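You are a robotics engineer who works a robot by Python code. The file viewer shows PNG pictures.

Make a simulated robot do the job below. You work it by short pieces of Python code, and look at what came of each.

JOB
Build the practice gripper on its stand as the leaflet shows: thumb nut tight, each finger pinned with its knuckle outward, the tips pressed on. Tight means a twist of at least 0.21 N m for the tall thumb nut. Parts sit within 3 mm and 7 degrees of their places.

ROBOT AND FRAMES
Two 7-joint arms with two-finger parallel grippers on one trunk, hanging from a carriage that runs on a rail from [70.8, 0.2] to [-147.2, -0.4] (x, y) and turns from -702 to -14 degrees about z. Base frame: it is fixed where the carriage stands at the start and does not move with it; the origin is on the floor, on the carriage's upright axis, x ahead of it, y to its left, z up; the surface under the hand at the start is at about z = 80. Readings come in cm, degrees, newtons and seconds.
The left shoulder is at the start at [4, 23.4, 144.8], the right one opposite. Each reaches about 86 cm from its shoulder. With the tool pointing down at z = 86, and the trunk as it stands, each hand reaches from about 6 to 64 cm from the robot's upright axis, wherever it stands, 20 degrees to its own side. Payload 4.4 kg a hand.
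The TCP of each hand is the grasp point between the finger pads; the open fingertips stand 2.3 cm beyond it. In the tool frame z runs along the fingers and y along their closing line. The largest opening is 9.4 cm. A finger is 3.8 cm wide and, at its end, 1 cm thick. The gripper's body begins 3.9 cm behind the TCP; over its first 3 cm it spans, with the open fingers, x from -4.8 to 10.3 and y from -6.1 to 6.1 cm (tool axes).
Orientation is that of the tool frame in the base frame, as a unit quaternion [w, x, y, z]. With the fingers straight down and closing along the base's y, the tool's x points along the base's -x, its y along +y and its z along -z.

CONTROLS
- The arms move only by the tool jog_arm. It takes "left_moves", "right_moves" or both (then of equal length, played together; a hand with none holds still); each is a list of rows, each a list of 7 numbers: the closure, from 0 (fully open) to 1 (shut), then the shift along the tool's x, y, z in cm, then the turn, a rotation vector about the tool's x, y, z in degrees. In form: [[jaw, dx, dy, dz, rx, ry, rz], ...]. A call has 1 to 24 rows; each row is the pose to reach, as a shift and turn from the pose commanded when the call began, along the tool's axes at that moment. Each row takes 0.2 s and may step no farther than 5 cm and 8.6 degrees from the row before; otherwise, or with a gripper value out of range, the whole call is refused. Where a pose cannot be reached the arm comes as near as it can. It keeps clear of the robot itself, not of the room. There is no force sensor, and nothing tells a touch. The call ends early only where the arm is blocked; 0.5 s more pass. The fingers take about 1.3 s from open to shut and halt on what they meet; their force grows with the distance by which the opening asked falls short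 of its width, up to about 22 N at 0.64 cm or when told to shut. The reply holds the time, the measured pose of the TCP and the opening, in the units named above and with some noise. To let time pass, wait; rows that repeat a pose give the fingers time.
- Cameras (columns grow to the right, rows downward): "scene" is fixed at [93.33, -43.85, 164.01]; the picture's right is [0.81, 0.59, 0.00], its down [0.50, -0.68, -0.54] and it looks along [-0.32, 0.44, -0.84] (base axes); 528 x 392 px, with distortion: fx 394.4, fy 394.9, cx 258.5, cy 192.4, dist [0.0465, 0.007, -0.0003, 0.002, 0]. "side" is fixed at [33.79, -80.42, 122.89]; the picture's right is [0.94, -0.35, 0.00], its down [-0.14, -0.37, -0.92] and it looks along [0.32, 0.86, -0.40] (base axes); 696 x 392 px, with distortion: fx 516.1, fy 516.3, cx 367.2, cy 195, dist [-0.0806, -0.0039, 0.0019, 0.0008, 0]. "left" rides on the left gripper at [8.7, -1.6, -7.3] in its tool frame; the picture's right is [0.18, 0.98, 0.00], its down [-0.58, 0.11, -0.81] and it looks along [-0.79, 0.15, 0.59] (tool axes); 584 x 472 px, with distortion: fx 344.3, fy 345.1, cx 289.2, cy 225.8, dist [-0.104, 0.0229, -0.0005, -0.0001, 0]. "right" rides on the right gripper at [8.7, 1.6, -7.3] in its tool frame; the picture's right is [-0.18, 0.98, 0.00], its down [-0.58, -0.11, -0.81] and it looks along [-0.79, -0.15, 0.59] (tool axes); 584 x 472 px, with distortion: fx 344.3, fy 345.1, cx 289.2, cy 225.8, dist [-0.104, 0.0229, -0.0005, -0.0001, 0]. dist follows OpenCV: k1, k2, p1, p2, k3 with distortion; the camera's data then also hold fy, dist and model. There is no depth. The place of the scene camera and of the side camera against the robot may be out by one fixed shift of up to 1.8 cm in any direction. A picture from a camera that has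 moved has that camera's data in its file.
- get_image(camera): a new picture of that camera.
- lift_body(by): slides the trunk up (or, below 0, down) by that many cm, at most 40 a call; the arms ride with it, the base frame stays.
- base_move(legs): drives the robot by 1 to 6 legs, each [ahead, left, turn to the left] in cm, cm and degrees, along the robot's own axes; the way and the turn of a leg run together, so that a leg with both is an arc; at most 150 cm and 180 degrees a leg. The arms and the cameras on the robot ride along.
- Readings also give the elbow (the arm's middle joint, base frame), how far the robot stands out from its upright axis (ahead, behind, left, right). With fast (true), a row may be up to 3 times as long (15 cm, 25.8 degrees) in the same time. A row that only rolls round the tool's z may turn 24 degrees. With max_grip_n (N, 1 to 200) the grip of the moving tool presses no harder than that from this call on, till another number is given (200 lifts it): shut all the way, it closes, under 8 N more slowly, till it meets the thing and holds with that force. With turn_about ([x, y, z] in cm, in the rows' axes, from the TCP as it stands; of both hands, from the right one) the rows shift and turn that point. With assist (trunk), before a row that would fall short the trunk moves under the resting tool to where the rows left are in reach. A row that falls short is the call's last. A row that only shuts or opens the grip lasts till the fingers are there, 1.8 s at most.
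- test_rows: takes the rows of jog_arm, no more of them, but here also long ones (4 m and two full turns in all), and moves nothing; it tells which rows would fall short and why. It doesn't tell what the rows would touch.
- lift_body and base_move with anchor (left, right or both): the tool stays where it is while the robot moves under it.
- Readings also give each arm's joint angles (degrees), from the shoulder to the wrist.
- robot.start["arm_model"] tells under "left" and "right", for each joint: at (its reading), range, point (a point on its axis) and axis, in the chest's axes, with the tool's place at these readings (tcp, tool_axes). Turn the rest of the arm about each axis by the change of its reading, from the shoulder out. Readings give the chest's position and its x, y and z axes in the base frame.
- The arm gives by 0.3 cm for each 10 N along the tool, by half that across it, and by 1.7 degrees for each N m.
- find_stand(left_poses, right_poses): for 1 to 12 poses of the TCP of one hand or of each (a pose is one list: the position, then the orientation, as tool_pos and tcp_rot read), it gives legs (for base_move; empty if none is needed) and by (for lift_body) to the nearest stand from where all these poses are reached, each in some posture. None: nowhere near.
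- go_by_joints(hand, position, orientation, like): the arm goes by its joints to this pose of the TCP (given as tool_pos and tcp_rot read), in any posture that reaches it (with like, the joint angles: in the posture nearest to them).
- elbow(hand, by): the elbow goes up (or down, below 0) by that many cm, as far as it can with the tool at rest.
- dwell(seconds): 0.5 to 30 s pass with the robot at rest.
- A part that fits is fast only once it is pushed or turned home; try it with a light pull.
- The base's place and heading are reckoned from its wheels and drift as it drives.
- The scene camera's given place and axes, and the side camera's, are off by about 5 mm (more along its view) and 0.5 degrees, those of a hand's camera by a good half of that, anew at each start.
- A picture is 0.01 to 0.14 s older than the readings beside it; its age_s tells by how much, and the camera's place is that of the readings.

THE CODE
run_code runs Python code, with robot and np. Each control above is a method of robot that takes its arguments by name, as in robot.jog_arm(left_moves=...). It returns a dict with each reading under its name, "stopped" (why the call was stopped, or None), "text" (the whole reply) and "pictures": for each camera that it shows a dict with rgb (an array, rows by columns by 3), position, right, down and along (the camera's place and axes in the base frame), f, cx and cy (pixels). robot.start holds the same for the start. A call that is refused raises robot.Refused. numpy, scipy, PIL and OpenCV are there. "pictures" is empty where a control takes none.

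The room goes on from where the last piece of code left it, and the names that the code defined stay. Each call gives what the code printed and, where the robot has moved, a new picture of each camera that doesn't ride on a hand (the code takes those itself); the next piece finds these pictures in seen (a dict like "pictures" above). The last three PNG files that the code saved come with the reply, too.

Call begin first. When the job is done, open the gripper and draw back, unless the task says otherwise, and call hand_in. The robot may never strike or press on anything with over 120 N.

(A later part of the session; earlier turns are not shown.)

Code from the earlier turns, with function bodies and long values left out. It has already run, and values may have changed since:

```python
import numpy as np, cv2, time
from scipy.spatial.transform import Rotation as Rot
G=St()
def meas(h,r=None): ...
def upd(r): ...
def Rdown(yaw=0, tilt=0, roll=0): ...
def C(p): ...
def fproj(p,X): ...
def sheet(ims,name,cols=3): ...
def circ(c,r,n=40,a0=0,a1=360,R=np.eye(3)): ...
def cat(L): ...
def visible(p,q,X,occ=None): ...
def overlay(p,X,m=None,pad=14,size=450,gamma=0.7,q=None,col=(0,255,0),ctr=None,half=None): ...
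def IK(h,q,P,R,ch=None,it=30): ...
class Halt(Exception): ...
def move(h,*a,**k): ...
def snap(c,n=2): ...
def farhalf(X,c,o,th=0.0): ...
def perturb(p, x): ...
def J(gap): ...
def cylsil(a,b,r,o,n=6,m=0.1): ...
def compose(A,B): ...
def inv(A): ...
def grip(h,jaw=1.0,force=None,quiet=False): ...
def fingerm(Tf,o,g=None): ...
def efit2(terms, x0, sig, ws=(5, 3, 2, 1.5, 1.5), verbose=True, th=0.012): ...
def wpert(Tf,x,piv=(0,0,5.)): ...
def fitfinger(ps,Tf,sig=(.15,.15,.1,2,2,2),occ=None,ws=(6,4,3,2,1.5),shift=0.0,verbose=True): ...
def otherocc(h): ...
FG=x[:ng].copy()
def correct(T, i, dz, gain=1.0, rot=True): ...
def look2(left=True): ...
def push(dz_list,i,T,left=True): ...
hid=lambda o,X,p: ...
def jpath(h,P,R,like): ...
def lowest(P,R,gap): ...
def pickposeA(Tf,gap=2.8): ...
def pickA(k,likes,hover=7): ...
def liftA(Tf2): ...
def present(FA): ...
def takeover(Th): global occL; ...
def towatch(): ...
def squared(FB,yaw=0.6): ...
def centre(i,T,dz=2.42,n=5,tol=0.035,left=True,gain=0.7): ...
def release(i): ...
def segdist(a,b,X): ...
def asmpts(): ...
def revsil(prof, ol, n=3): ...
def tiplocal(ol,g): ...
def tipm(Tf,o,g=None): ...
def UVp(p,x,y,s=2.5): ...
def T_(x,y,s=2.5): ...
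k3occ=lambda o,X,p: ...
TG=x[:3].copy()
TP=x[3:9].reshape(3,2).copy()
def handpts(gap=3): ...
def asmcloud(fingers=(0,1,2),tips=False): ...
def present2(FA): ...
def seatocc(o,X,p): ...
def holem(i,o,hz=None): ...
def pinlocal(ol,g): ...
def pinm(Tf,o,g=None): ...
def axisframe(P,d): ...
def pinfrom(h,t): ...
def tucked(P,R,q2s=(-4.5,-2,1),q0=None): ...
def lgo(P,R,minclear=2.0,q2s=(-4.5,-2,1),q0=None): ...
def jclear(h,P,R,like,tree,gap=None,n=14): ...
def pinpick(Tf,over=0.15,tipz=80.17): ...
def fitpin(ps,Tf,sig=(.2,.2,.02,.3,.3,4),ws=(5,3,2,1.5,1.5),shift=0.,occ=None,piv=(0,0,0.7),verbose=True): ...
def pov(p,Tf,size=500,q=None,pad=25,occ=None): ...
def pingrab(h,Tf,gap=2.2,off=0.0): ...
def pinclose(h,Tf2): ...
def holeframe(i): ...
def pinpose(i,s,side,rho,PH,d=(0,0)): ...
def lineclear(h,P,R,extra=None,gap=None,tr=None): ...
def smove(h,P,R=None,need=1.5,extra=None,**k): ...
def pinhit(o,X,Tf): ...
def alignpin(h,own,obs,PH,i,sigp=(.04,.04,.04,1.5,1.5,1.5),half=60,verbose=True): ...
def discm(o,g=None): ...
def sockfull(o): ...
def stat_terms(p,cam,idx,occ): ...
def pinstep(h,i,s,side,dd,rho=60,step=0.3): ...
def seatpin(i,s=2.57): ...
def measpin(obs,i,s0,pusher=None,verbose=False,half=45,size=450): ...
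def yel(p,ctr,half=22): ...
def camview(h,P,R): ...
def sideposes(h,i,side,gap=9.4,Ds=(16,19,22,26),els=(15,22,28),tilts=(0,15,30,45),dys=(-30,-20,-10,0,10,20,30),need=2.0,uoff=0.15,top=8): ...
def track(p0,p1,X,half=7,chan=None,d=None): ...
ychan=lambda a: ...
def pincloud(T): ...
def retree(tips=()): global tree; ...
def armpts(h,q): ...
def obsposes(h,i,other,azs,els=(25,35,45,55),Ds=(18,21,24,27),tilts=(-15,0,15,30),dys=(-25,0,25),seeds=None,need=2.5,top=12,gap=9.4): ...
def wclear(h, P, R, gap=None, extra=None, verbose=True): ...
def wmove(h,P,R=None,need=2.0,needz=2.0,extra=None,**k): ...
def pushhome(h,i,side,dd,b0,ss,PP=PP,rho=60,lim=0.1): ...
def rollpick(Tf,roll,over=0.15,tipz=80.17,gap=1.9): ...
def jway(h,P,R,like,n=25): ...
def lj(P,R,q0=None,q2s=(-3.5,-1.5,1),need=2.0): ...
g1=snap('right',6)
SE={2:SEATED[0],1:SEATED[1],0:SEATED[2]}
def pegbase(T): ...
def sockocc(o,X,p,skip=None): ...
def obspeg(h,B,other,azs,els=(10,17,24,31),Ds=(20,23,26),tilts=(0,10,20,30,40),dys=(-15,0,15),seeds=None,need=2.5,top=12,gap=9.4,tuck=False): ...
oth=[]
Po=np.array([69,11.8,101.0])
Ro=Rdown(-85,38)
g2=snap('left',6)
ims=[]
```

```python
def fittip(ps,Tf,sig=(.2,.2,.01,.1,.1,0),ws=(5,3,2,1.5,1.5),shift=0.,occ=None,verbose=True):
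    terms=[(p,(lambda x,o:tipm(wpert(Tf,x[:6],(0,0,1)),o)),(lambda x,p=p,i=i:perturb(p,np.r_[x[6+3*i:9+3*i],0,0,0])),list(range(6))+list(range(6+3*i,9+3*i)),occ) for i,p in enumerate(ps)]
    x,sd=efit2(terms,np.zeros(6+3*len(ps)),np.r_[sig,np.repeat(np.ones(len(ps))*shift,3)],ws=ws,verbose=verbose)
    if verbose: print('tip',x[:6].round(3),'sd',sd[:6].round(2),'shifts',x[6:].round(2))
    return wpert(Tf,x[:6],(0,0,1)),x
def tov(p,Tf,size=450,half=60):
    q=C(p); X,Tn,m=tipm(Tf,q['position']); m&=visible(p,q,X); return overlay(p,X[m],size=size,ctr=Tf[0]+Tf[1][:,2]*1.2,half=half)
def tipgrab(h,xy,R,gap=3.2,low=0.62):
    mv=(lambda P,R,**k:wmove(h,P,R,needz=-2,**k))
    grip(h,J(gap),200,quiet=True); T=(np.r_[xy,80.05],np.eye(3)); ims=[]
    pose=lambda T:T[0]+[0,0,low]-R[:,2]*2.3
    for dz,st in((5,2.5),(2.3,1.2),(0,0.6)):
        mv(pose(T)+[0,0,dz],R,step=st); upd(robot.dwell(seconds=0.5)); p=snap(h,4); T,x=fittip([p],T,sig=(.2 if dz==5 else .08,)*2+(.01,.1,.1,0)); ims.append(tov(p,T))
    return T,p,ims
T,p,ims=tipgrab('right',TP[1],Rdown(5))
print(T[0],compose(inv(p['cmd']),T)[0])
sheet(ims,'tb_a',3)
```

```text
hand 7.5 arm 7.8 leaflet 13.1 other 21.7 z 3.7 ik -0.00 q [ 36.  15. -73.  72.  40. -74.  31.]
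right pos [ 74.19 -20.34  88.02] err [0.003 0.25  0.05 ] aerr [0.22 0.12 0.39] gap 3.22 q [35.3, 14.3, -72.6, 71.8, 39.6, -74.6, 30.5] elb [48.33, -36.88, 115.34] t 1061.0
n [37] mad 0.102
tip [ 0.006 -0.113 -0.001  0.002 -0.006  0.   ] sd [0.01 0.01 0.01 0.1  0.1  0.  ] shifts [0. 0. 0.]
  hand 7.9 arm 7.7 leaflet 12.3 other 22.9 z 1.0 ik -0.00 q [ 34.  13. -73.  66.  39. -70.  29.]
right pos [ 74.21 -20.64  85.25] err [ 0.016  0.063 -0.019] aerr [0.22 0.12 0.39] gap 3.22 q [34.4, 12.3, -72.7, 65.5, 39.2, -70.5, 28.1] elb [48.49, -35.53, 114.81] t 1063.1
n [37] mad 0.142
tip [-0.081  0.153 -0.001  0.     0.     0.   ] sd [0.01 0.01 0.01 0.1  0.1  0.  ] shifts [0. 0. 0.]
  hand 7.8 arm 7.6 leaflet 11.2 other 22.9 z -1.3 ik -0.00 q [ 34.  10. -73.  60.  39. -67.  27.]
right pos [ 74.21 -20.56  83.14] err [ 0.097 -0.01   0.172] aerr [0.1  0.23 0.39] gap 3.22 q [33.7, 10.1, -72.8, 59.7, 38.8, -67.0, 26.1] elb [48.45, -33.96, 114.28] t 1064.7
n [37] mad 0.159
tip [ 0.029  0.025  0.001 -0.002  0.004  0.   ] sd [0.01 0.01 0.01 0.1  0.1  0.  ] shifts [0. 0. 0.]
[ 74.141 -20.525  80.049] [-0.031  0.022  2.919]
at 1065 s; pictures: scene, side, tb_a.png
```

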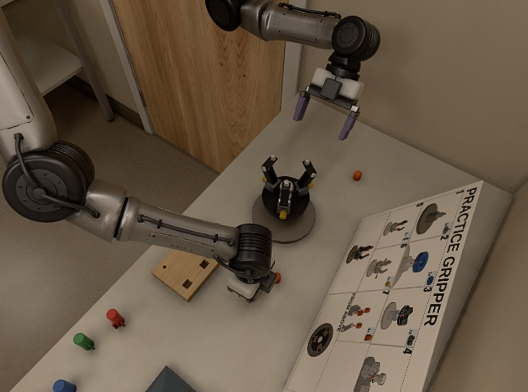

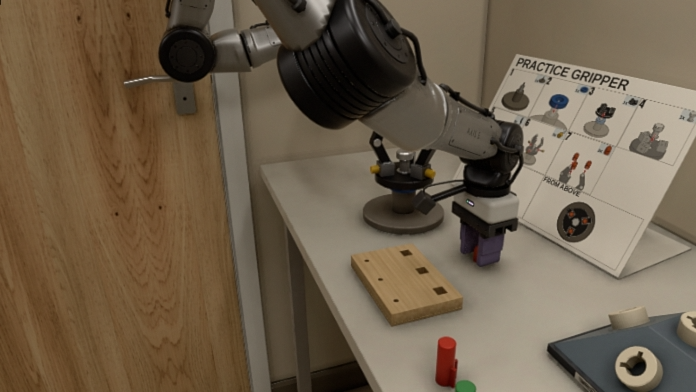

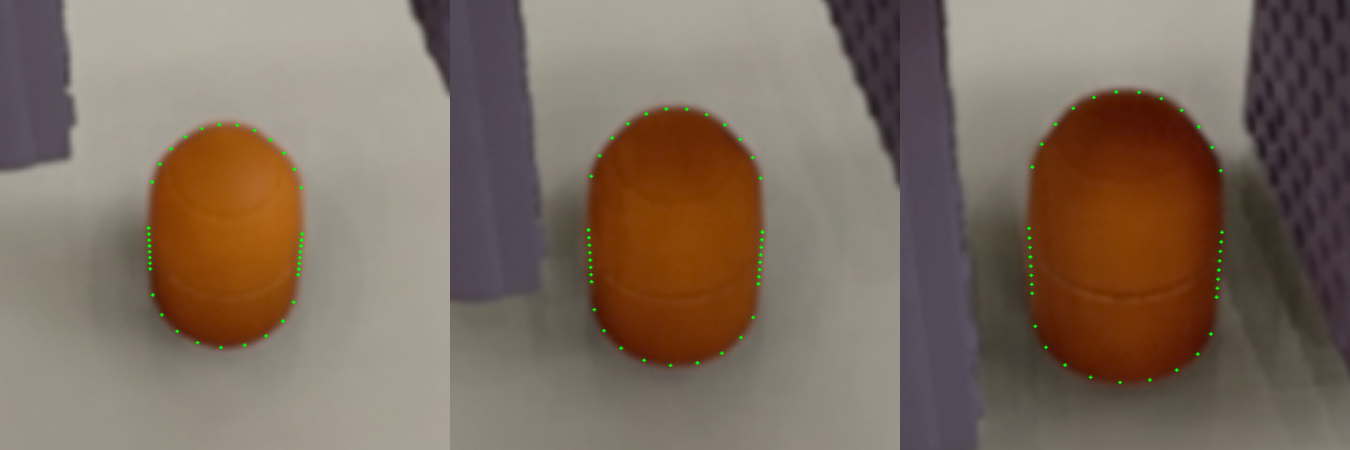

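```python
def tippose(i,s,yaw,TH,d=(0,0),tilt=0):
    # s: depth of the peg in the tip (home = peg length)
    T=SE[i]; ax=T[1][:,2]; R=Rdown(yaw,tilt); R=Rot.align_vectors([ax],[R@TH[1][:,2]])[0].as_matrix()@R
    return pegbase(T)+ax*(FG[14]-s)+np.r_[d,0]-R@TH[0],R
def tipclose(h,T,p):
    grip(h,1,6); g=grip(h,1,200)
    if not 1.6<g<2.0: raise Halt('odd grip')
    TH=compose(inv(p['cmd']),T); TH=(TH[0]*[1,0,1],TH[1]); P,R=G.cmd[h]
    move(h,P+[0,0,1],step=0.4,quiet=True); wmove(h,P+[0,0,6],needz=-2,step=2); upd(robot.dwell(seconds=0.5))
    p2=snap(h,4); T2,x=fittip([p2],compose(p2['cmd'],TH),sig=(.05,.05,.03,1,1,0),ws=(3,2,1.5,1.5)); print('in hand',TH[0],compose(inv(p2['cmd']),T2)[0])
    return TH,tov(p2,T2,half=80)
TH,im=tipclose('right',T,p)
tipx=np.array([[0,0,3.0],[0.9,0,3.0],[-0.9,0,3.0]])
wmove('right',[73,-17,104.5],extra=tipx)
P,R=tippose(1,-1.5,5,TH); wmove('right',P,R,need=1.0,extra=tipx)
P,R=tippose(1,-0.8,5,TH); move('right',P,R,step=0.4); upd(robot.dwell(seconds=0.5))
own=snap('right',4); ob=snap('left',6); B=pegbase(SE[1])
sheet([im,overlay(own,np.zeros((1,3))+[0,0,500],size=600,ctr=B+[0,0,1.5],half=90),overlay(ob,np.zeros((1,3))+[0,0,500],size=600,ctr=B+[0,0,1.5],half=45)],'tb_b',3)
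```

```text
grip right gap 1.82
grip right gap 1.8
  hand 7.8 arm 7.6 leaflet 12.3 other 22.5 z 0.9 ik -0.00 q [ 36.  15. -73.  74.  40. -76.  32.]
right pos [ 74.13 -20.67  89.11] err [ 0.017 -0.12   0.142] aerr [ 0.22  0.12 -0.19] gap 1.8 q [35.7, 15.3, -72.5, 74.4, 40.1, -76.2, 31.9] elb [48.26, -37.65, 115.63] t 1070.5
n [12] mad 0.083
tip [ 0.031 -0.014  0.013  0.201  0.058  0.   ] sd [0.02 0.02 0.02 0.86 0.83 0.  ] shifts [0. 0. 0.]
in hand [-0.031  0.     2.919] [-0.06  -0.013  2.906]
  hand 7.1 arm 8.0 leaflet 14.4 other 20.1 z 5.4 ik -0.00 q [ 41.  18. -69. 100.  45. -98.  44.]
right pos [ 73.03 -16.99 104.62] err [0.03 0.01 0.12] aerr [ 0.22  0.12 -0.19] gap 1.8 q [41.6, 18.1, -68.7, 99.9, 45.5, -98.4, 44.3] elb [50.41, -40.44, 118.14] t 1072.7
  hand 1.4 arm 7.9 leaflet 22.0 other 9.0 z 19.4 ik -0.00 q [  39.    6.  -73.   98.   41. -100.   53.]
right pos [ 71.2   -5.5  104.49] err [ 0.004 -0.034  0.113] aerr [-0.22  0.01  0.16] gap 1.8 q [39.2, 5.8, -73.1, 97.4, 41.3, -99.8, 52.8] elb [52.46, -32.5, 116.4] t 1074.0
right pos [ 71.23  -5.38 103.76] err [0.035 0.053 0.082] aerr [-0.1  -0.1   0.27] gap 1.8 q [38.8, 5.7, -73.4, 96.4, 40.9, -98.8, 52.4] elb [52.31, -32.53, 116.19] t 1074.9
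at 1075 s; pictures: scene, side, tb_b.png
```

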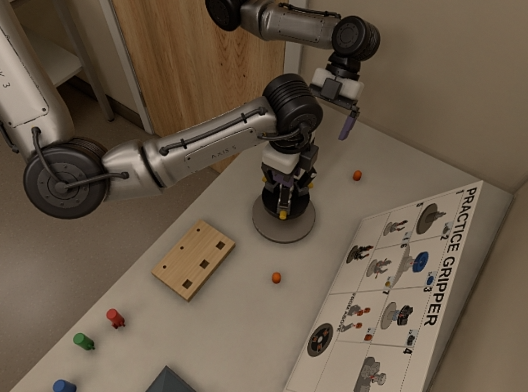

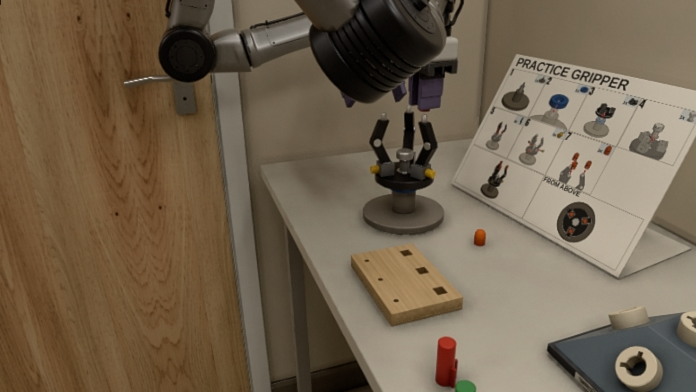

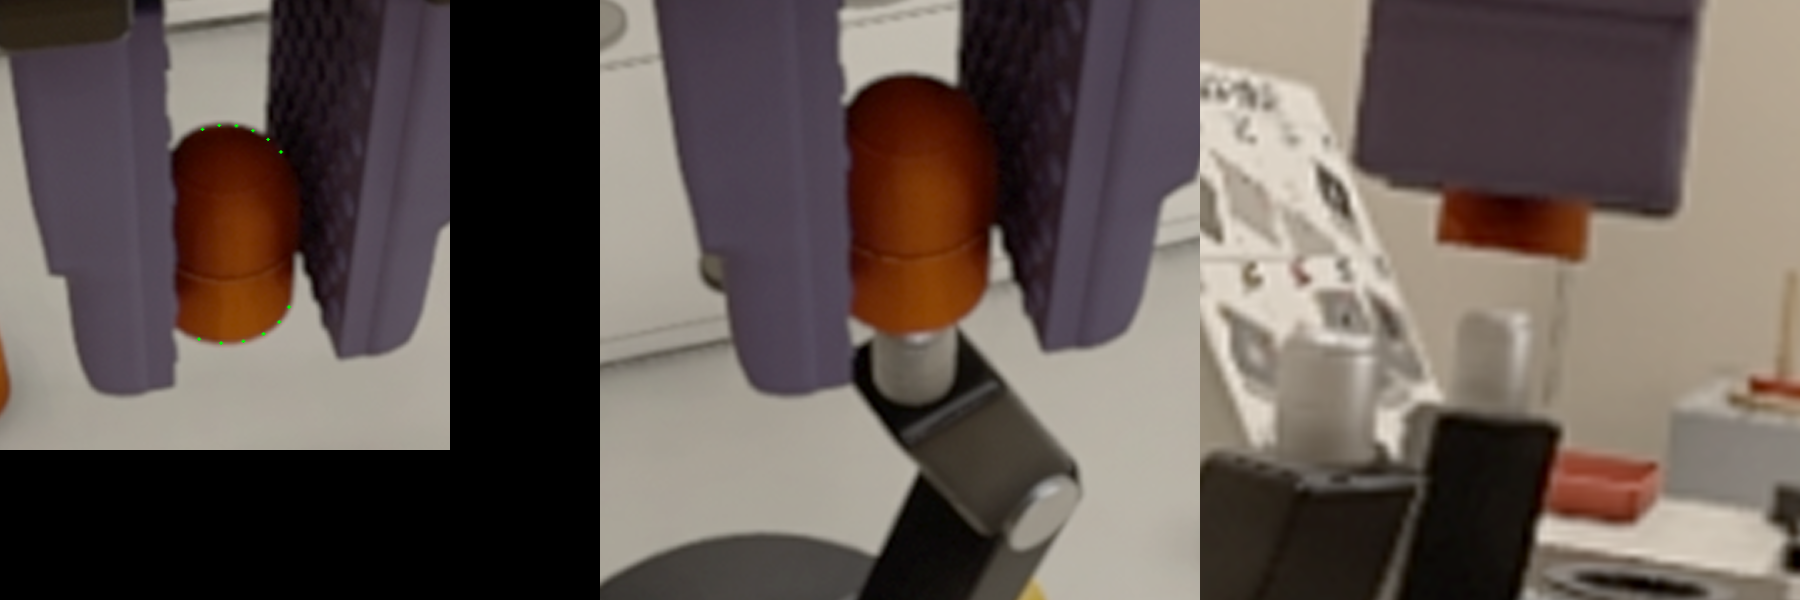

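```python
def pegm(T,o):
    P,R=T; ol=R.T@(o-P); g=FG; L=[];M=[]
    L.append(cylsil([g[8],0,g[9]+.1],[g[8],0,g[9]+g[14]-.35],g[13]-0.02,ol,8)); M.append(np.ones(16,bool))
    l=circ([g[8],0,g[9]],g[13]-0.02,16); L.append(l); M.append(~farhalf(l[0],[g[8],0],ol,-0.3) if (ol[2]-g[9])/np.linalg.norm(ol-[0,0,g[9]])>0.3 else np.zeros(16,bool))
    X,Tn=cat(L); return P+X@R.T,Tn@R.T,np.concatenate(M)
def tiphit(o,X,T,grow=0.08):
    P,R=T; Xl=(X-P)@R; ol=R.T@(o-P); s=np.linspace(0,1,400)[None,:,None]*0.35; Q=Xl[:,None,:]*(1-s)+ol*s
    r=np.hypot(Q[...,0],Q[...,1]); z=Q[...,2]; rr=np.where(z>TG[1],TG[0]*np.sqrt(np.clip(1-((z-TG[1])/(TG[2]+grow))**2,0,1)),TG[0])
    return ((r<rr+grow)&(z>-grow)&(z<TG[1]+TG[2]+grow)).any(1)
TIPS={}
def aligntip(h,own,obs,TH,i,verbose=False,sigt=(.04,.04,.04,1,1,0),size=450):
    T0=compose(own['cmd'],TH); Pr=own['cmd'][0]; oc=otherocc(h); F0_=SE[i]
    def Tt(x):
        T=wpert(T0,x[6:12],(0,0,1)); Rw=Rot.from_rotvec(x[3:6],degrees=True).as_matrix(); return Rw@(T[0]-Pr)+Pr+x[:3],Rw@T[1]
    Tfi=lambda x:wpert(F0_,np.r_[0,0,0,x[18:21]],(0,0,1))
    def occF(o,X,p):
        m=sockocc(o,X,p,i)|oc(o,X,p)|tiphit(o,X,T0)
        for T in TIPS.values(): m|=tiphit(o,X,T)
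        return m
    def occT(o,X,p):
        m=sockocc(o,X,p,i)|oc(o,X,p)
        for T in TIPS.values(): m|=tiphit(o,X,T)
        return m
    c0=lambda x:perturb(own,x[:6]); c1=lambda x:perturb(obs,x[12:18]); terms=[]
    for p,cf in((own,c0),(obs,c1)):
        terms+=[(p,lambda x,o:fingerm(Tfi(x),o),cf,range(21),occF),(p,lambda x,o:pegm(Tfi(x),o),cf,range(21),occF),(p,lambda x,o:tipm(Tt(x),o),cf,range(21),occT)]
    x,sd=efit2(terms,np.zeros(21),np.r_[[.1,.1,.08,.15,.15,.15],sigt,[.12,.12,.12,.15,.15,.15],[.7,.7,.7]],ws=(4,3,2,1.5,1.5),verbose=verbose)
    T=Tt(x); F_=Tfi(x); ax=F_[1][:,2]; v=T[0]-pegbase(F_); hgt=v@ax; off=(v-hgt*ax)[:2]; da=np.degrees(T[1][:,2]-ax)[:2]
    print('gap %.2f depth %.2f'%(hgt,FG[14]-hgt),'off',off.round(3),'axis diff',da.round(1),'| hand',x[:3].round(2),'inhand',x[6:11].round(2),'obs',x[12:15].round(2),'finger',x[18:].round(1))
    ims=[]
    for k in(0,3):
        p=terms[k][0]; q=terms[k][2](x); o=q['position']; XX=[]
        for t_ in terms[k:k+3]:
            X,Tn,m=t_[1](x,o); XX.append(X[m&visible(p,q,X,t_[4])])
        ims.append(overlay(p,np.concatenate(XX),q=q,size=size,ctr=pegbase(F_)+[0,0,0.5],half=100 if k==0 else 40,gamma=0.6))
    return hgt,off,x,ims
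hgt,off,x,ims=aligntip('right',own,ob,TH,1,True,size=700)
sheet(ims,'tb_c',2)
```

```text
n [45, 13, 11, 41, 16, 13] mad 0.416
gap 2.09 depth -0.88 off [-0.042  0.172] axis diff [-1.   0.7] | hand [0.07 0.03 0.04] inhand [ 0.01 -0.01  0.04  0.09 -0.2 ] obs [ 0.06  0.05 -0.03] finger [ 0.8  0.7 -0.8]
at 1075 s; pictures: tb_c.png
```

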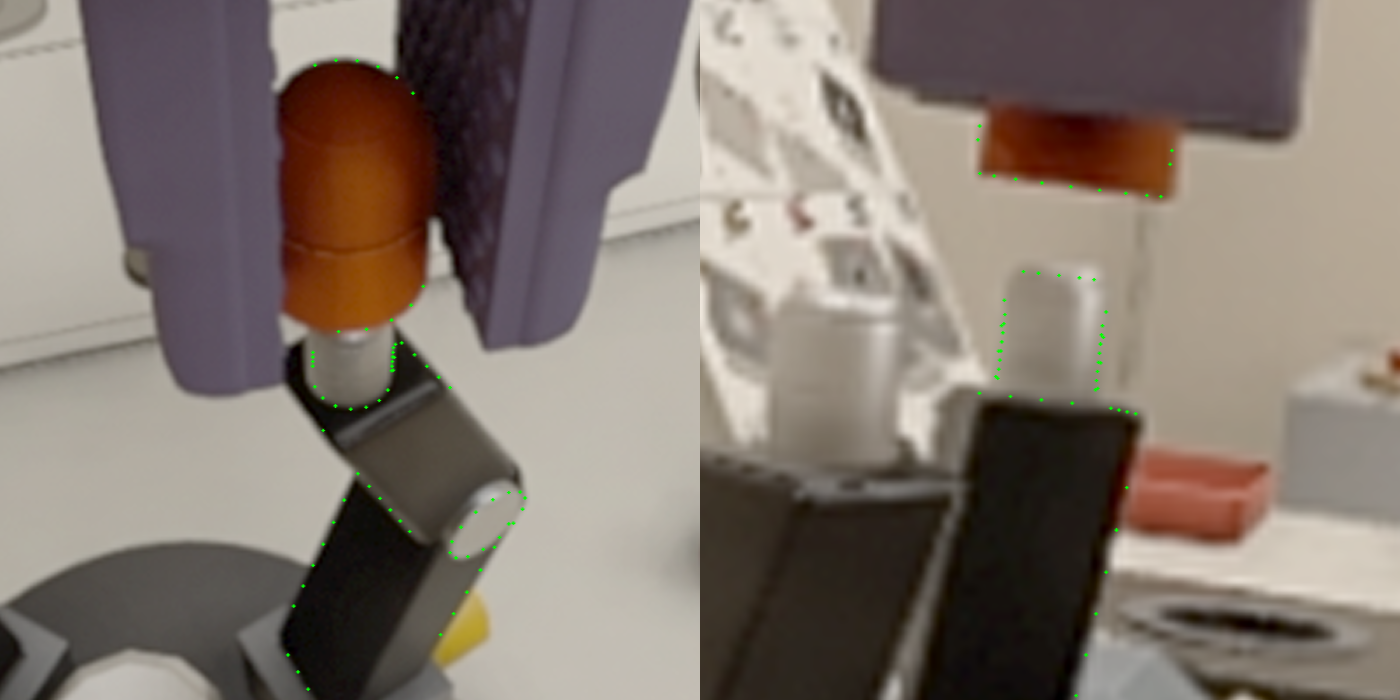

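```python
def tipstep(h,i,s,yaw,d,tilt=0,step=0.2,size=450):
    P,R=tippose(i,s,yaw,TH,d,tilt); move(h,P,R,step=step,quiet=True); upd(robot.dwell(seconds=0.5))
    own=snap(h,3); ob=snap('left' if h=='right' else 'right',5); e=meas(h)[0]-P
    print('asked %.2f lag %.2f'%(s,e[2]),end=' '); hgt,off,x,ims=aligntip(h,own,ob,TH,i,size=size); G.lastob=ob; G.lastown=own
    return hgt,off,x,ims
d=np.array([0.05,-0.15]); I=[]
for s in(-1.0,-0.25):
    hgt,off,x,ims=tipstep('right',1,s,5,d); I+=ims
sheet(I,'tb_d',4)
```

```text
asked -1.00 lag 0.05 gap 2.32 depth -1.10 off [0.018 0.03 ] axis diff [-0.7  0.8] | hand [0.14 0.02 0.06] inhand [-0.01  0.    0.04 -0.02  0.3 ] obs [ 0.07  0.06 -0.02] finger [ 0.8  0.9 -0.7]
asked -0.25 lag 0.06 gap 1.55 depth -0.34 off [ 0.104 -0.066] axis diff [-1.   0.3] | hand [0.18 0.01 0.04] inhand [ 0.01 -0.01  0.04  0.13 -0.08] obs [ 0.07  0.06 -0.04] finger [ 0.4  0.8 -0.9]
at 1078 s; pictures: scene, side, tb_d.png
```

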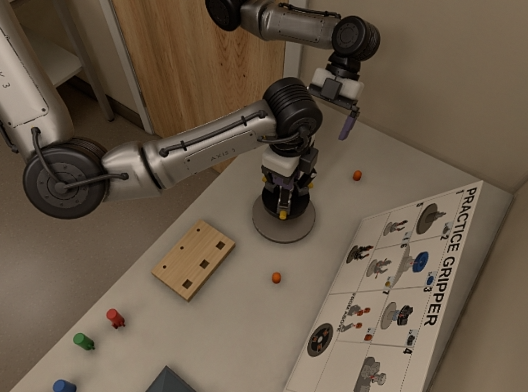

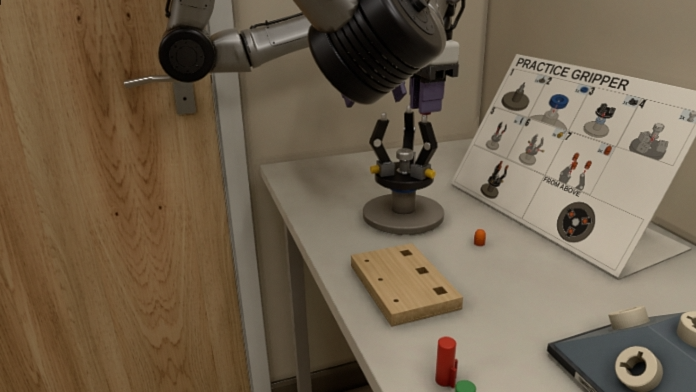

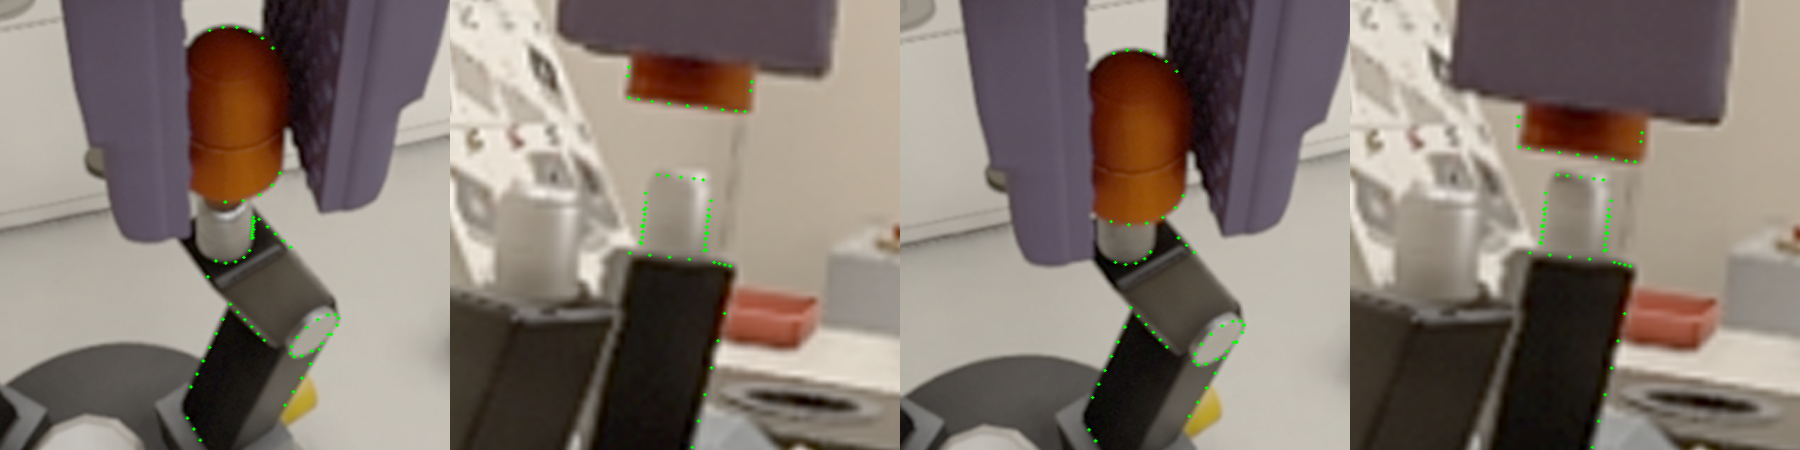

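```python
d=np.array([-0.01,-0.09]); I=[]
for s in(0.1,0.4,0.7,1.0):
    hgt,off,x,ims=tipstep('right',1,s,5,d); I+=ims
    if FG[14]-hgt<s-0.3: print('lag'); break
sheet(I,'tb_e',4)
```

```text
asked 0.10 lag 0.10 gap 1.16 depth 0.06 off [0.015 0.021] axis diff [-0.8  0.3] | hand [0.17 0.03 0.  ] inhand [ 0.   -0.01  0.03  0.21  0.21] obs [ 0.1   0.07 -0.04] finger [ 0.5  0.9 -1. ]
asked 0.40 lag 0.22 gap 0.94 depth 0.28 off [ 0.139 -0.011] axis diff [0.3 0. ] | hand [0.17 0.03 0.09] inhand [-0.02 -0.03  0.03  0.36  0.37] obs [-0.01  0.03 -0.06] finger [ 0.4  0.  -0.5]
asked 0.70 lag 0.26 gap 0.68 depth 0.53 off [ 0.151 -0.012] axis diff [ 0.1 -0.2] | hand [0.21 0.04 0.13] inhand [-0.02 -0.03  0.04  0.47  0.37] obs [-0.03  0.02 -0.06] finger [ 0.3  0.2 -0.5]
asked 1.00 lag 0.35 gap 0.12 depth 1.09 off [ 0.213 -0.115] axis diff [0.8 0.7] | hand [ 0.18 -0.06 -0.09] inhand [ 0.   -0.02 -0.01 -0.19  0.53] obs [-0.01  0.02 -0.  ] finger [ 0.4 -0.3 -0.2]
at 1083 s; pictures: scene, side, tb_e.png
```

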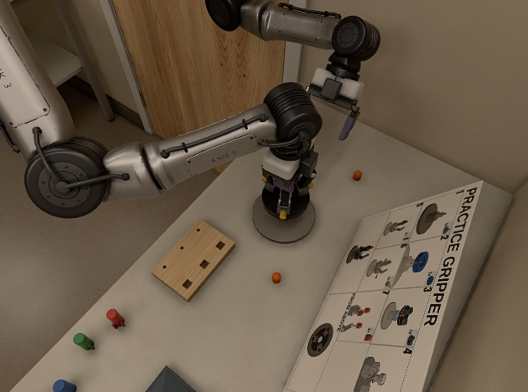

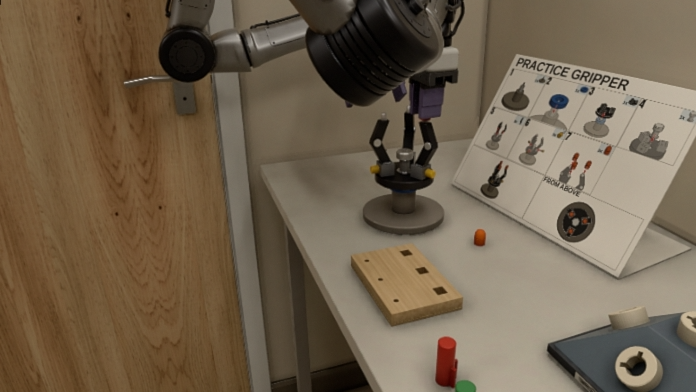

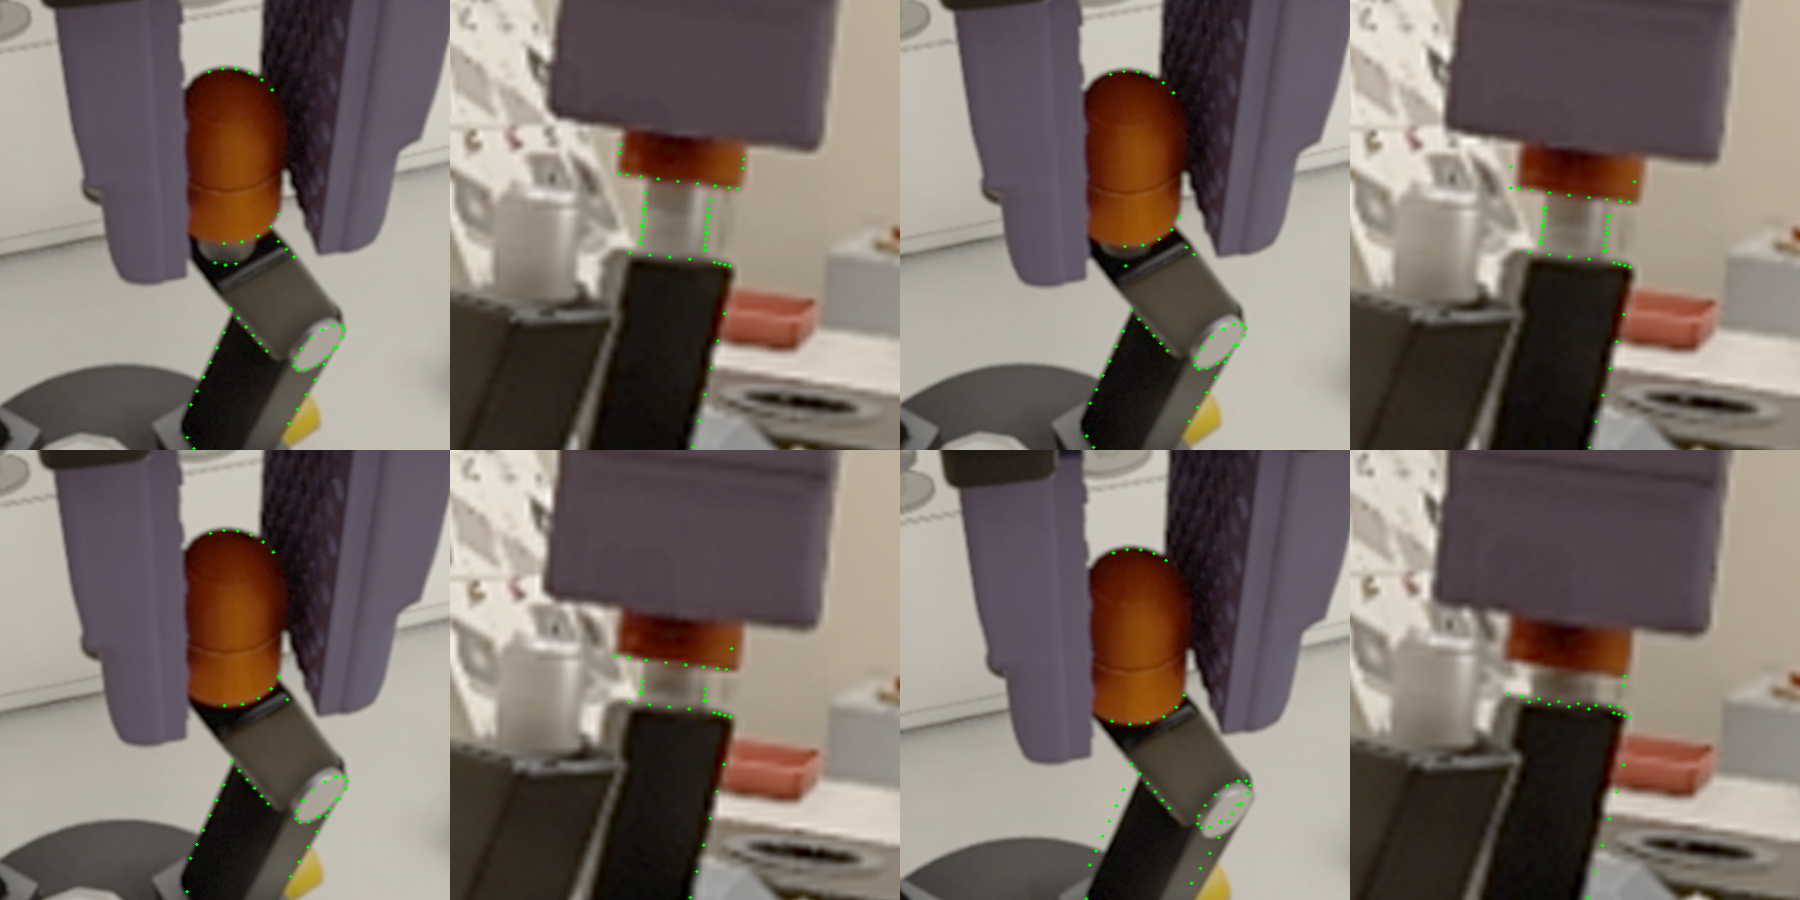

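```python
def gapmeas(p,i,lat=(-0.35,0,0.35)):
    # height of the tip's lower rim over the finger's end, from a side view (orange edge vs. a reference without the tip)
    q=C(p); T=SE[i]; ax=T[1][:,2]; B=pegbase(T); v=q['position']-B; v-=ax*(v@ax); v/=np.linalg.norm(v); w=np.cross(ax,v)
    a=p['rgb'].astype(np.float32); O=(a[...,0]-a[...,2])/(a.sum(2)+20); hs=np.arange(-0.6,2.2,0.01); out=[]
    for l in lat:
        X=B+w*l+v*np.sqrt(0.926**2-l*l)+np.outer(hs,ax); uv=fproj(q,X).astype(np.float32)
        pr=cv2.remap(O,uv[:,0][None],uv[:,1][None],cv2.INTER_CUBIC)[0]; top=pr.max(); k=np.argmax(pr); th=(top+np.median(pr[:30]))/2
        while k>0 and pr[k]>th: k-=1
        out.append(hs[k])
    return np.mean(out)
def avgpos(h,n=4):
    L=[]
    for k in range(n):
        r=upd(robot.dwell(seconds=0.5)); L.append(meas(h)[0])
    return np.mean(L,0)
P0,R0=G.cmd['right']; e=avgpos('right')-P0; print('err',e.round(2),'gap %.2f'%gapmeas(G.lastob,1))
I=[]; d=d+[-0.15,0.0]
for s in(1.25,1.5):
    P,R=tippose(1,s,5,TH,d); move('right',P,R,step=0.15,quiet=True); pm=avgpos('right',3); ob=snap('left',5); own=snap('right',3)
    Pn,_=tippose(1,s-(pm-P)[2],5,TH); print(s,'err',(pm-P).round(2),'lateral vs axis',(pm-Pn)[:2].round(2),'gap %.2f'%gapmeas(ob,1))
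    I+=[overlay(own,np.zeros((1,3))+[0,0,500],size=450,ctr=B+[0,0,0.5],half=100,gamma=0.6),overlay(ob,np.zeros((1,3))+[0,0,500],size=450,ctr=B+[0,0,0.5],half=40,gamma=0.6)]
sheet(I,'tb_f',4)
```

```text
err [0.24 0.03 0.34] gap 0.60
1.25 err [0.28 0.05 0.29] lateral vs axis [ 0.12 -0.02] gap 0.27
1.5 err [0.35 0.04 0.5 ] lateral vs axis [ 0.18 -0.02] gap 0.00
at 1089 s; pictures: scene, side, tb_f.png
```

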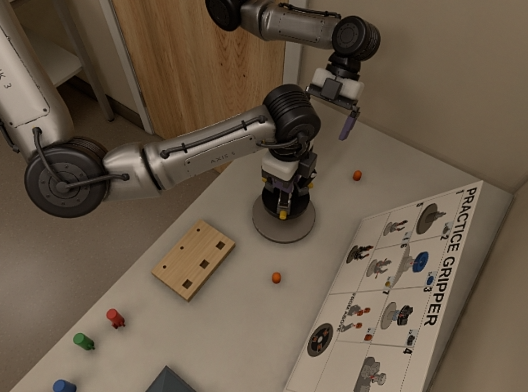

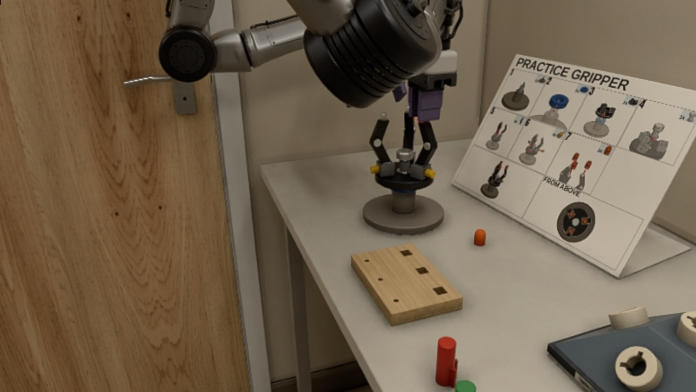

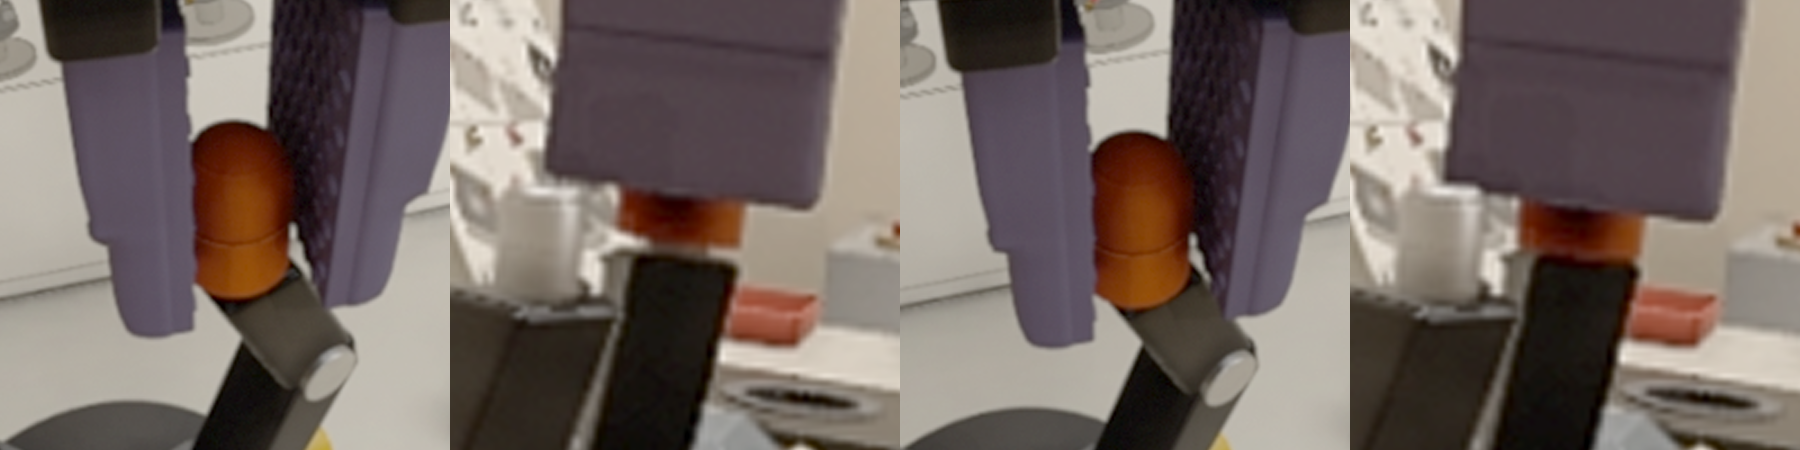

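```python
I=[]
def shots(h,i):
    oh='left' if h=='right' else 'right'; ob=snap(oh,5); B=pegbase(SE[i]); print('   gap %.2f'%gapmeas(ob,i),'err',(meas(h)[0]-G.cmd[h][0]).round(2))
    return overlay(ob,np.zeros((1,3))+[0,0,500],size=450,ctr=B+[0,0,0.5],half=40,gamma=0.6)
P,R=tippose(1,1.8,5,TH,d+[-0.1,0]); move('right',P,R,step=0.15,quiet=True); upd(robot.dwell(seconds=0.5)); I.append(shots('right',1))
P,R=tippose(1,1.28,5,TH,[-0.03,-0.09]); move('right',P,R,step=0.2,quiet=True); upd(robot.dwell(seconds=0.5)); I.append(shots('right',1))
grip('right',J(2.5)); I.append(shots('right',1))
grip('right',1,2); upd(robot.dwell(seconds=0.5))
P,R=tippose(1,0.8,5,TH,[-0.03,-0.09]); move('right',P,R,step=0.1,quiet=True); upd(robot.dwell(seconds=0.5)); I.append(shots('right',1))
sheet(I,'tb_g',4)
```

```text
gap -0.03 err [0.26 0.1  0.61]
   gap -0.00 err [ 0.12 -0.01  0.18]
grip right gap 2.45
   gap 0.01 err [0.19 0.08 0.02]
grip right gap 1.84
   gap 0.16 err [-0.    0.1   0.12]
at 1098 s; pictures: scene, side, tb_g.png
```

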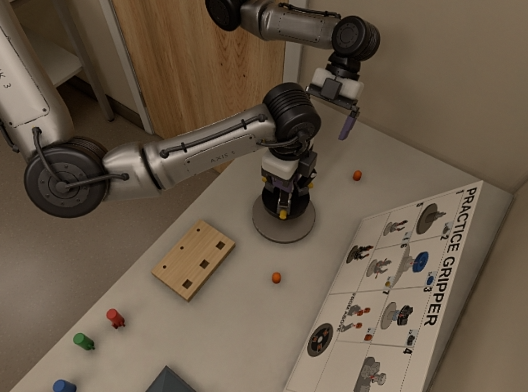

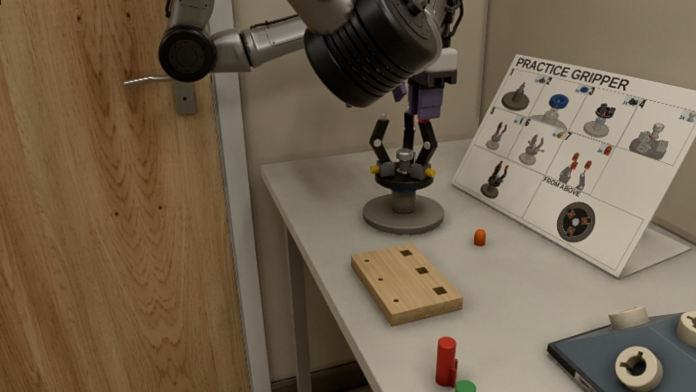

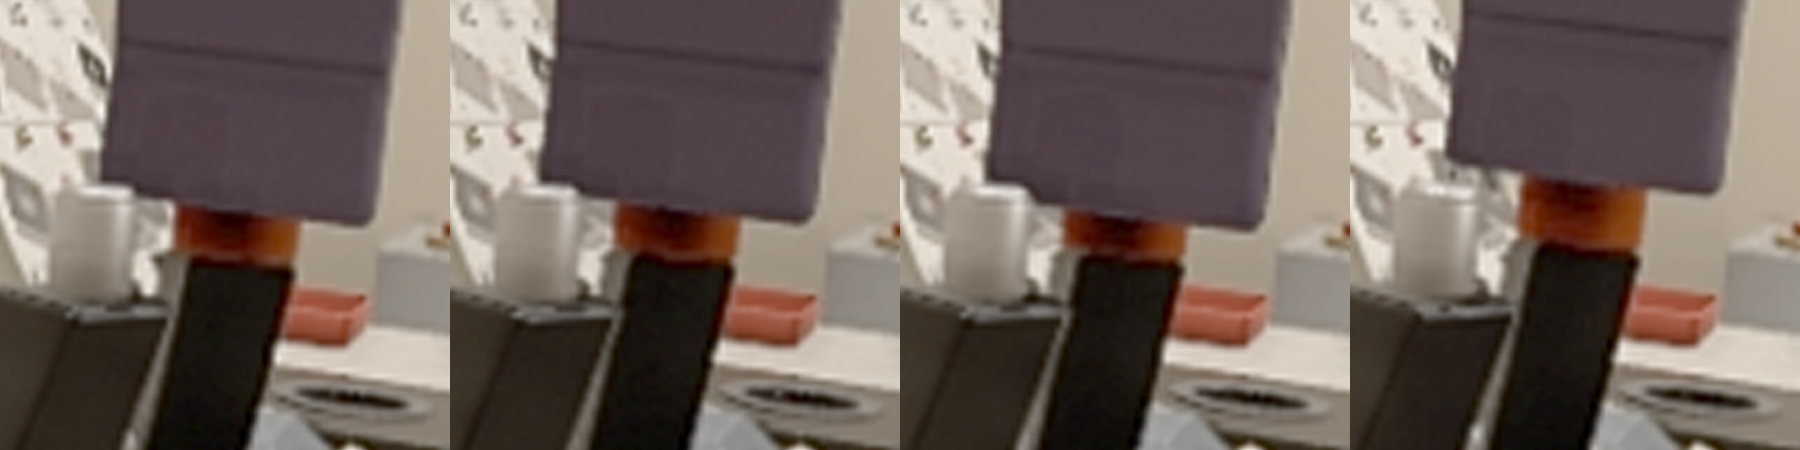

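```python
P,R=tippose(1,1.0,5,TH,[-0.03,-0.09]); move('right',P,R,step=0.1,quiet=True)
grip('right',J(3.2),200,quiet=True)
move('right',P+[0,-0.15,3.2],R,step=1,quiet=True); upd(robot.dwell(seconds=0.5)); im=shots('right',1)
TIPS[1]=(pegbase(SE[1]),SE[1][1]); retree((1,))
wmove('right',[75,-16,104],Rdown(5),need=1.2)
T,p,ims=tipgrab('right',TP[2],Rdown(5))
print(T[0],compose(inv(p['cmd']),T)[0])
sheet([im]+ims,'tc_a',4)
```

```text
gap -0.00 err [ 0.11 -0.12  0.06]
  hand 1.2 arm 7.1 leaflet 19.9 other 10.5 z 19.7 ik -0.00 q [ 42.  15. -69.  95.  45. -97.  43.]
right pos [ 75.2  -16.11 104.07] err [ 0.2  -0.11  0.07] aerr [ 0.23 -0.1   0.27] gap 3.23 q [42.9, 15.2, -69.2, 94.6, 45.3, -96.6, 42.5] elb [51.66, -38.59, 118.83] t 1102.4
  hand 4.0 arm 4.5 leaflet 9.9 other 18.0 z 3.7 ik -0.00 q [ 37.   6. -74.  63.  39. -74.  31.]
right pos [ 77.37 -15.89  88.05] err [0.184 0.003 0.08 ] aerr [0.11 0.   0.27] gap 3.23 q [37.6, 6.2, -73.7, 63.0, 39.6, -73.7, 31.0] elb [51.52, -32.23, 115.65] t 1105.1
n [37] mad 0.201
tip [-0.147  0.084 -0.001 -0.001 -0.01   0.   ] sd [0.01 0.01 0.01 0.1  0.1  0.  ] shifts [0. 0. 0.]
  hand 3.8 arm 4.3 leaflet 8.9 other 18.3 z 1.0 ik -0.00 q [ 37.   4. -74.  56.  39. -69.  29.]
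right pos [ 77.18 -15.84  85.35] err [ 0.142 -0.031  0.081] aerr [ 0.12 -0.11  0.27] gap 3.23 q [36.5, 4.0, -73.9, 56.6, 38.9, -69.4, 28.9] elb [51.49, -30.76, 115.05] t 1106.6
n [37] mad 0.088
tip [ 0.119 -0.036  0.002  0.001  0.003  0.   ] sd [0.01 0.01 0.01 0.1  0.1  0.  ] shifts [0. 0. 0.]
  hand 3.9 arm 4.3 leaflet 8.0 other 18.3 z -1.3 ik -0.00 q [ 36.   1. -74.  49.  39. -65.  26.]
right pos [ 77.19 -15.76  83.03] err [0.033 0.085 0.06 ] aerr [0.11 0.   0.27] gap 3.23 q [36.0, 1.2, -73.8, 49.1, 39.0, -65.2, 26.0] elb [51.98, -28.84, 114.92] t 1108.2
n [37] mad 0.184
tip [-0.057 -0.    -0.     0.002  0.004  0.   ] sd [0.01 0.01 0.01 0.1  0.1  0.  ] shifts [0. 0. 0.]
[ 77.1   -15.845  80.05 ] [0.057 0.005 2.92 ]
at 1109 s; pictures: scene, side, tc_a.png
```

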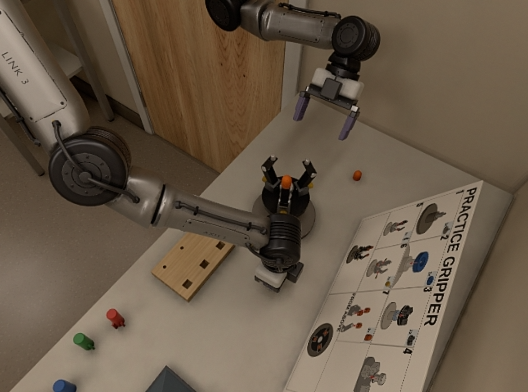

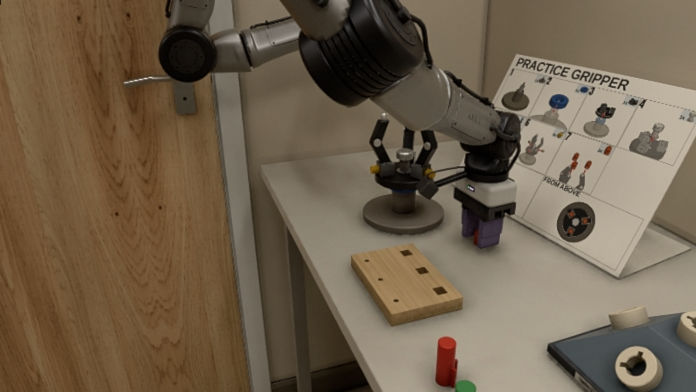

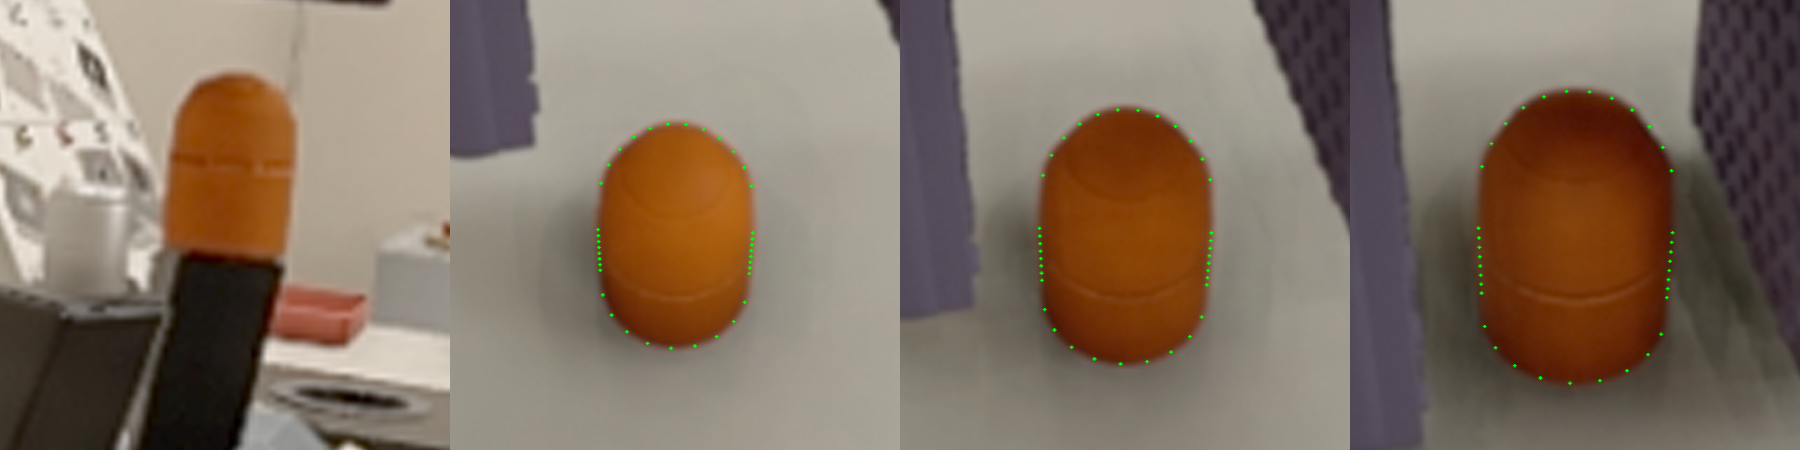

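```python
TH,im=tipclose('right',T,p)
wmove('right',[75,-17,104.5],extra=tipx)
wmove('right',[64,-10,105],extra=tipx)
P,R=tippose(0,-1.6,5,TH); wmove('right',P,R,need=1.0,extra=tipx)
B=pegbase(SE[0]); d=np.array([-0.05,0.0])
hgt,off,x,ims=tipstep('right',0,-0.8,5,d,step=0.4,size=600)
sheet([im]+ims,'tc_b',3)
```

```text
grip right gap 1.86
grip right gap 1.83
  hand 3.9 arm 4.3 leaflet 8.8 other 18.1 z 0.9 ik -0.00 q [ 37.   7. -73.  65.  39. -76.  32.]
right pos [ 77.31 -15.71  88.9 ] err [ 0.153  0.135 -0.07 ] aerr [ 0.12 -0.11  0.27] gap 1.83 q [38.1, 7.0, -74.0, 65.3, 40.0, -74.9, 32.0] elb [51.54, -33.17, 115.93] t 1113.9
n [12] mad 0.107
tip [ 0.018 -0.008  0.007  0.084 -0.005  0.   ] sd [0.02 0.02 0.02 0.83 0.82 0.  ] shifts [0. 0. 0.]
in hand [0.057 0.    2.92 ] [ 0.039 -0.008  2.913]
  hand 4.1 arm 5.2 leaflet 11.4 other 18.1 z 5.4 ik -0.00 q [ 43.  16. -69.  96.  46. -97.  43.]
right pos [ 75.02 -17.06 104.56] err [ 0.02 -0.06  0.06] aerr [ 0.12 -0.11  0.27] gap 1.83 q [43.4, 16.5, -68.9, 95.6, 46.2, -96.9, 42.3] elb [51.63, -39.67, 118.83] t 1116.0
  hand 4.6 arm 8.9 leaflet 21.3 other 12.9 z 19.6 ik -0.00 q [  35.   16.  -75.  114.   40. -105.   58.]
right pos [ 64.18  -9.97 105.04] err [0.18 0.03 0.04] aerr [ 0.12 -0.11  0.27] gap 1.83 q [34.9, 15.7, -74.2, 113.5, 39.3, -105.0, 57.3] elb [47.62, -37.87, 115.17] t 1117.4
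  hand 1.5 arm 8.0 leaflet 26.6 other 4.4 z 19.4 ik -0.00 q [  35.    4.  -79.  105.   33. -105.   61.]
right pos [ 65.42  -1.51 104.54] err [0.01  0.025 0.066] aerr [-0.24 -0.05  0.27] gap 1.83 q [35.2, 3.6, -79.1, 105.0, 33.1, -104.8, 61.6] elb [50.87, -30.47, 114.15] t 1118.4
asked -0.80 lag 0.07 gap 2.05 depth -0.83 off [0.201 0.084] axis diff [0.4 0.7] | hand [ 0.15 -0.02  0.04] inhand [ 0.01  0.01  0.01 -0.17 -0.05] obs [ 0.1   0.06 -0.01] finger [ 0.6 -0.5 -0.2]
at 1120 s; pictures: scene, side, tc_b.png
```

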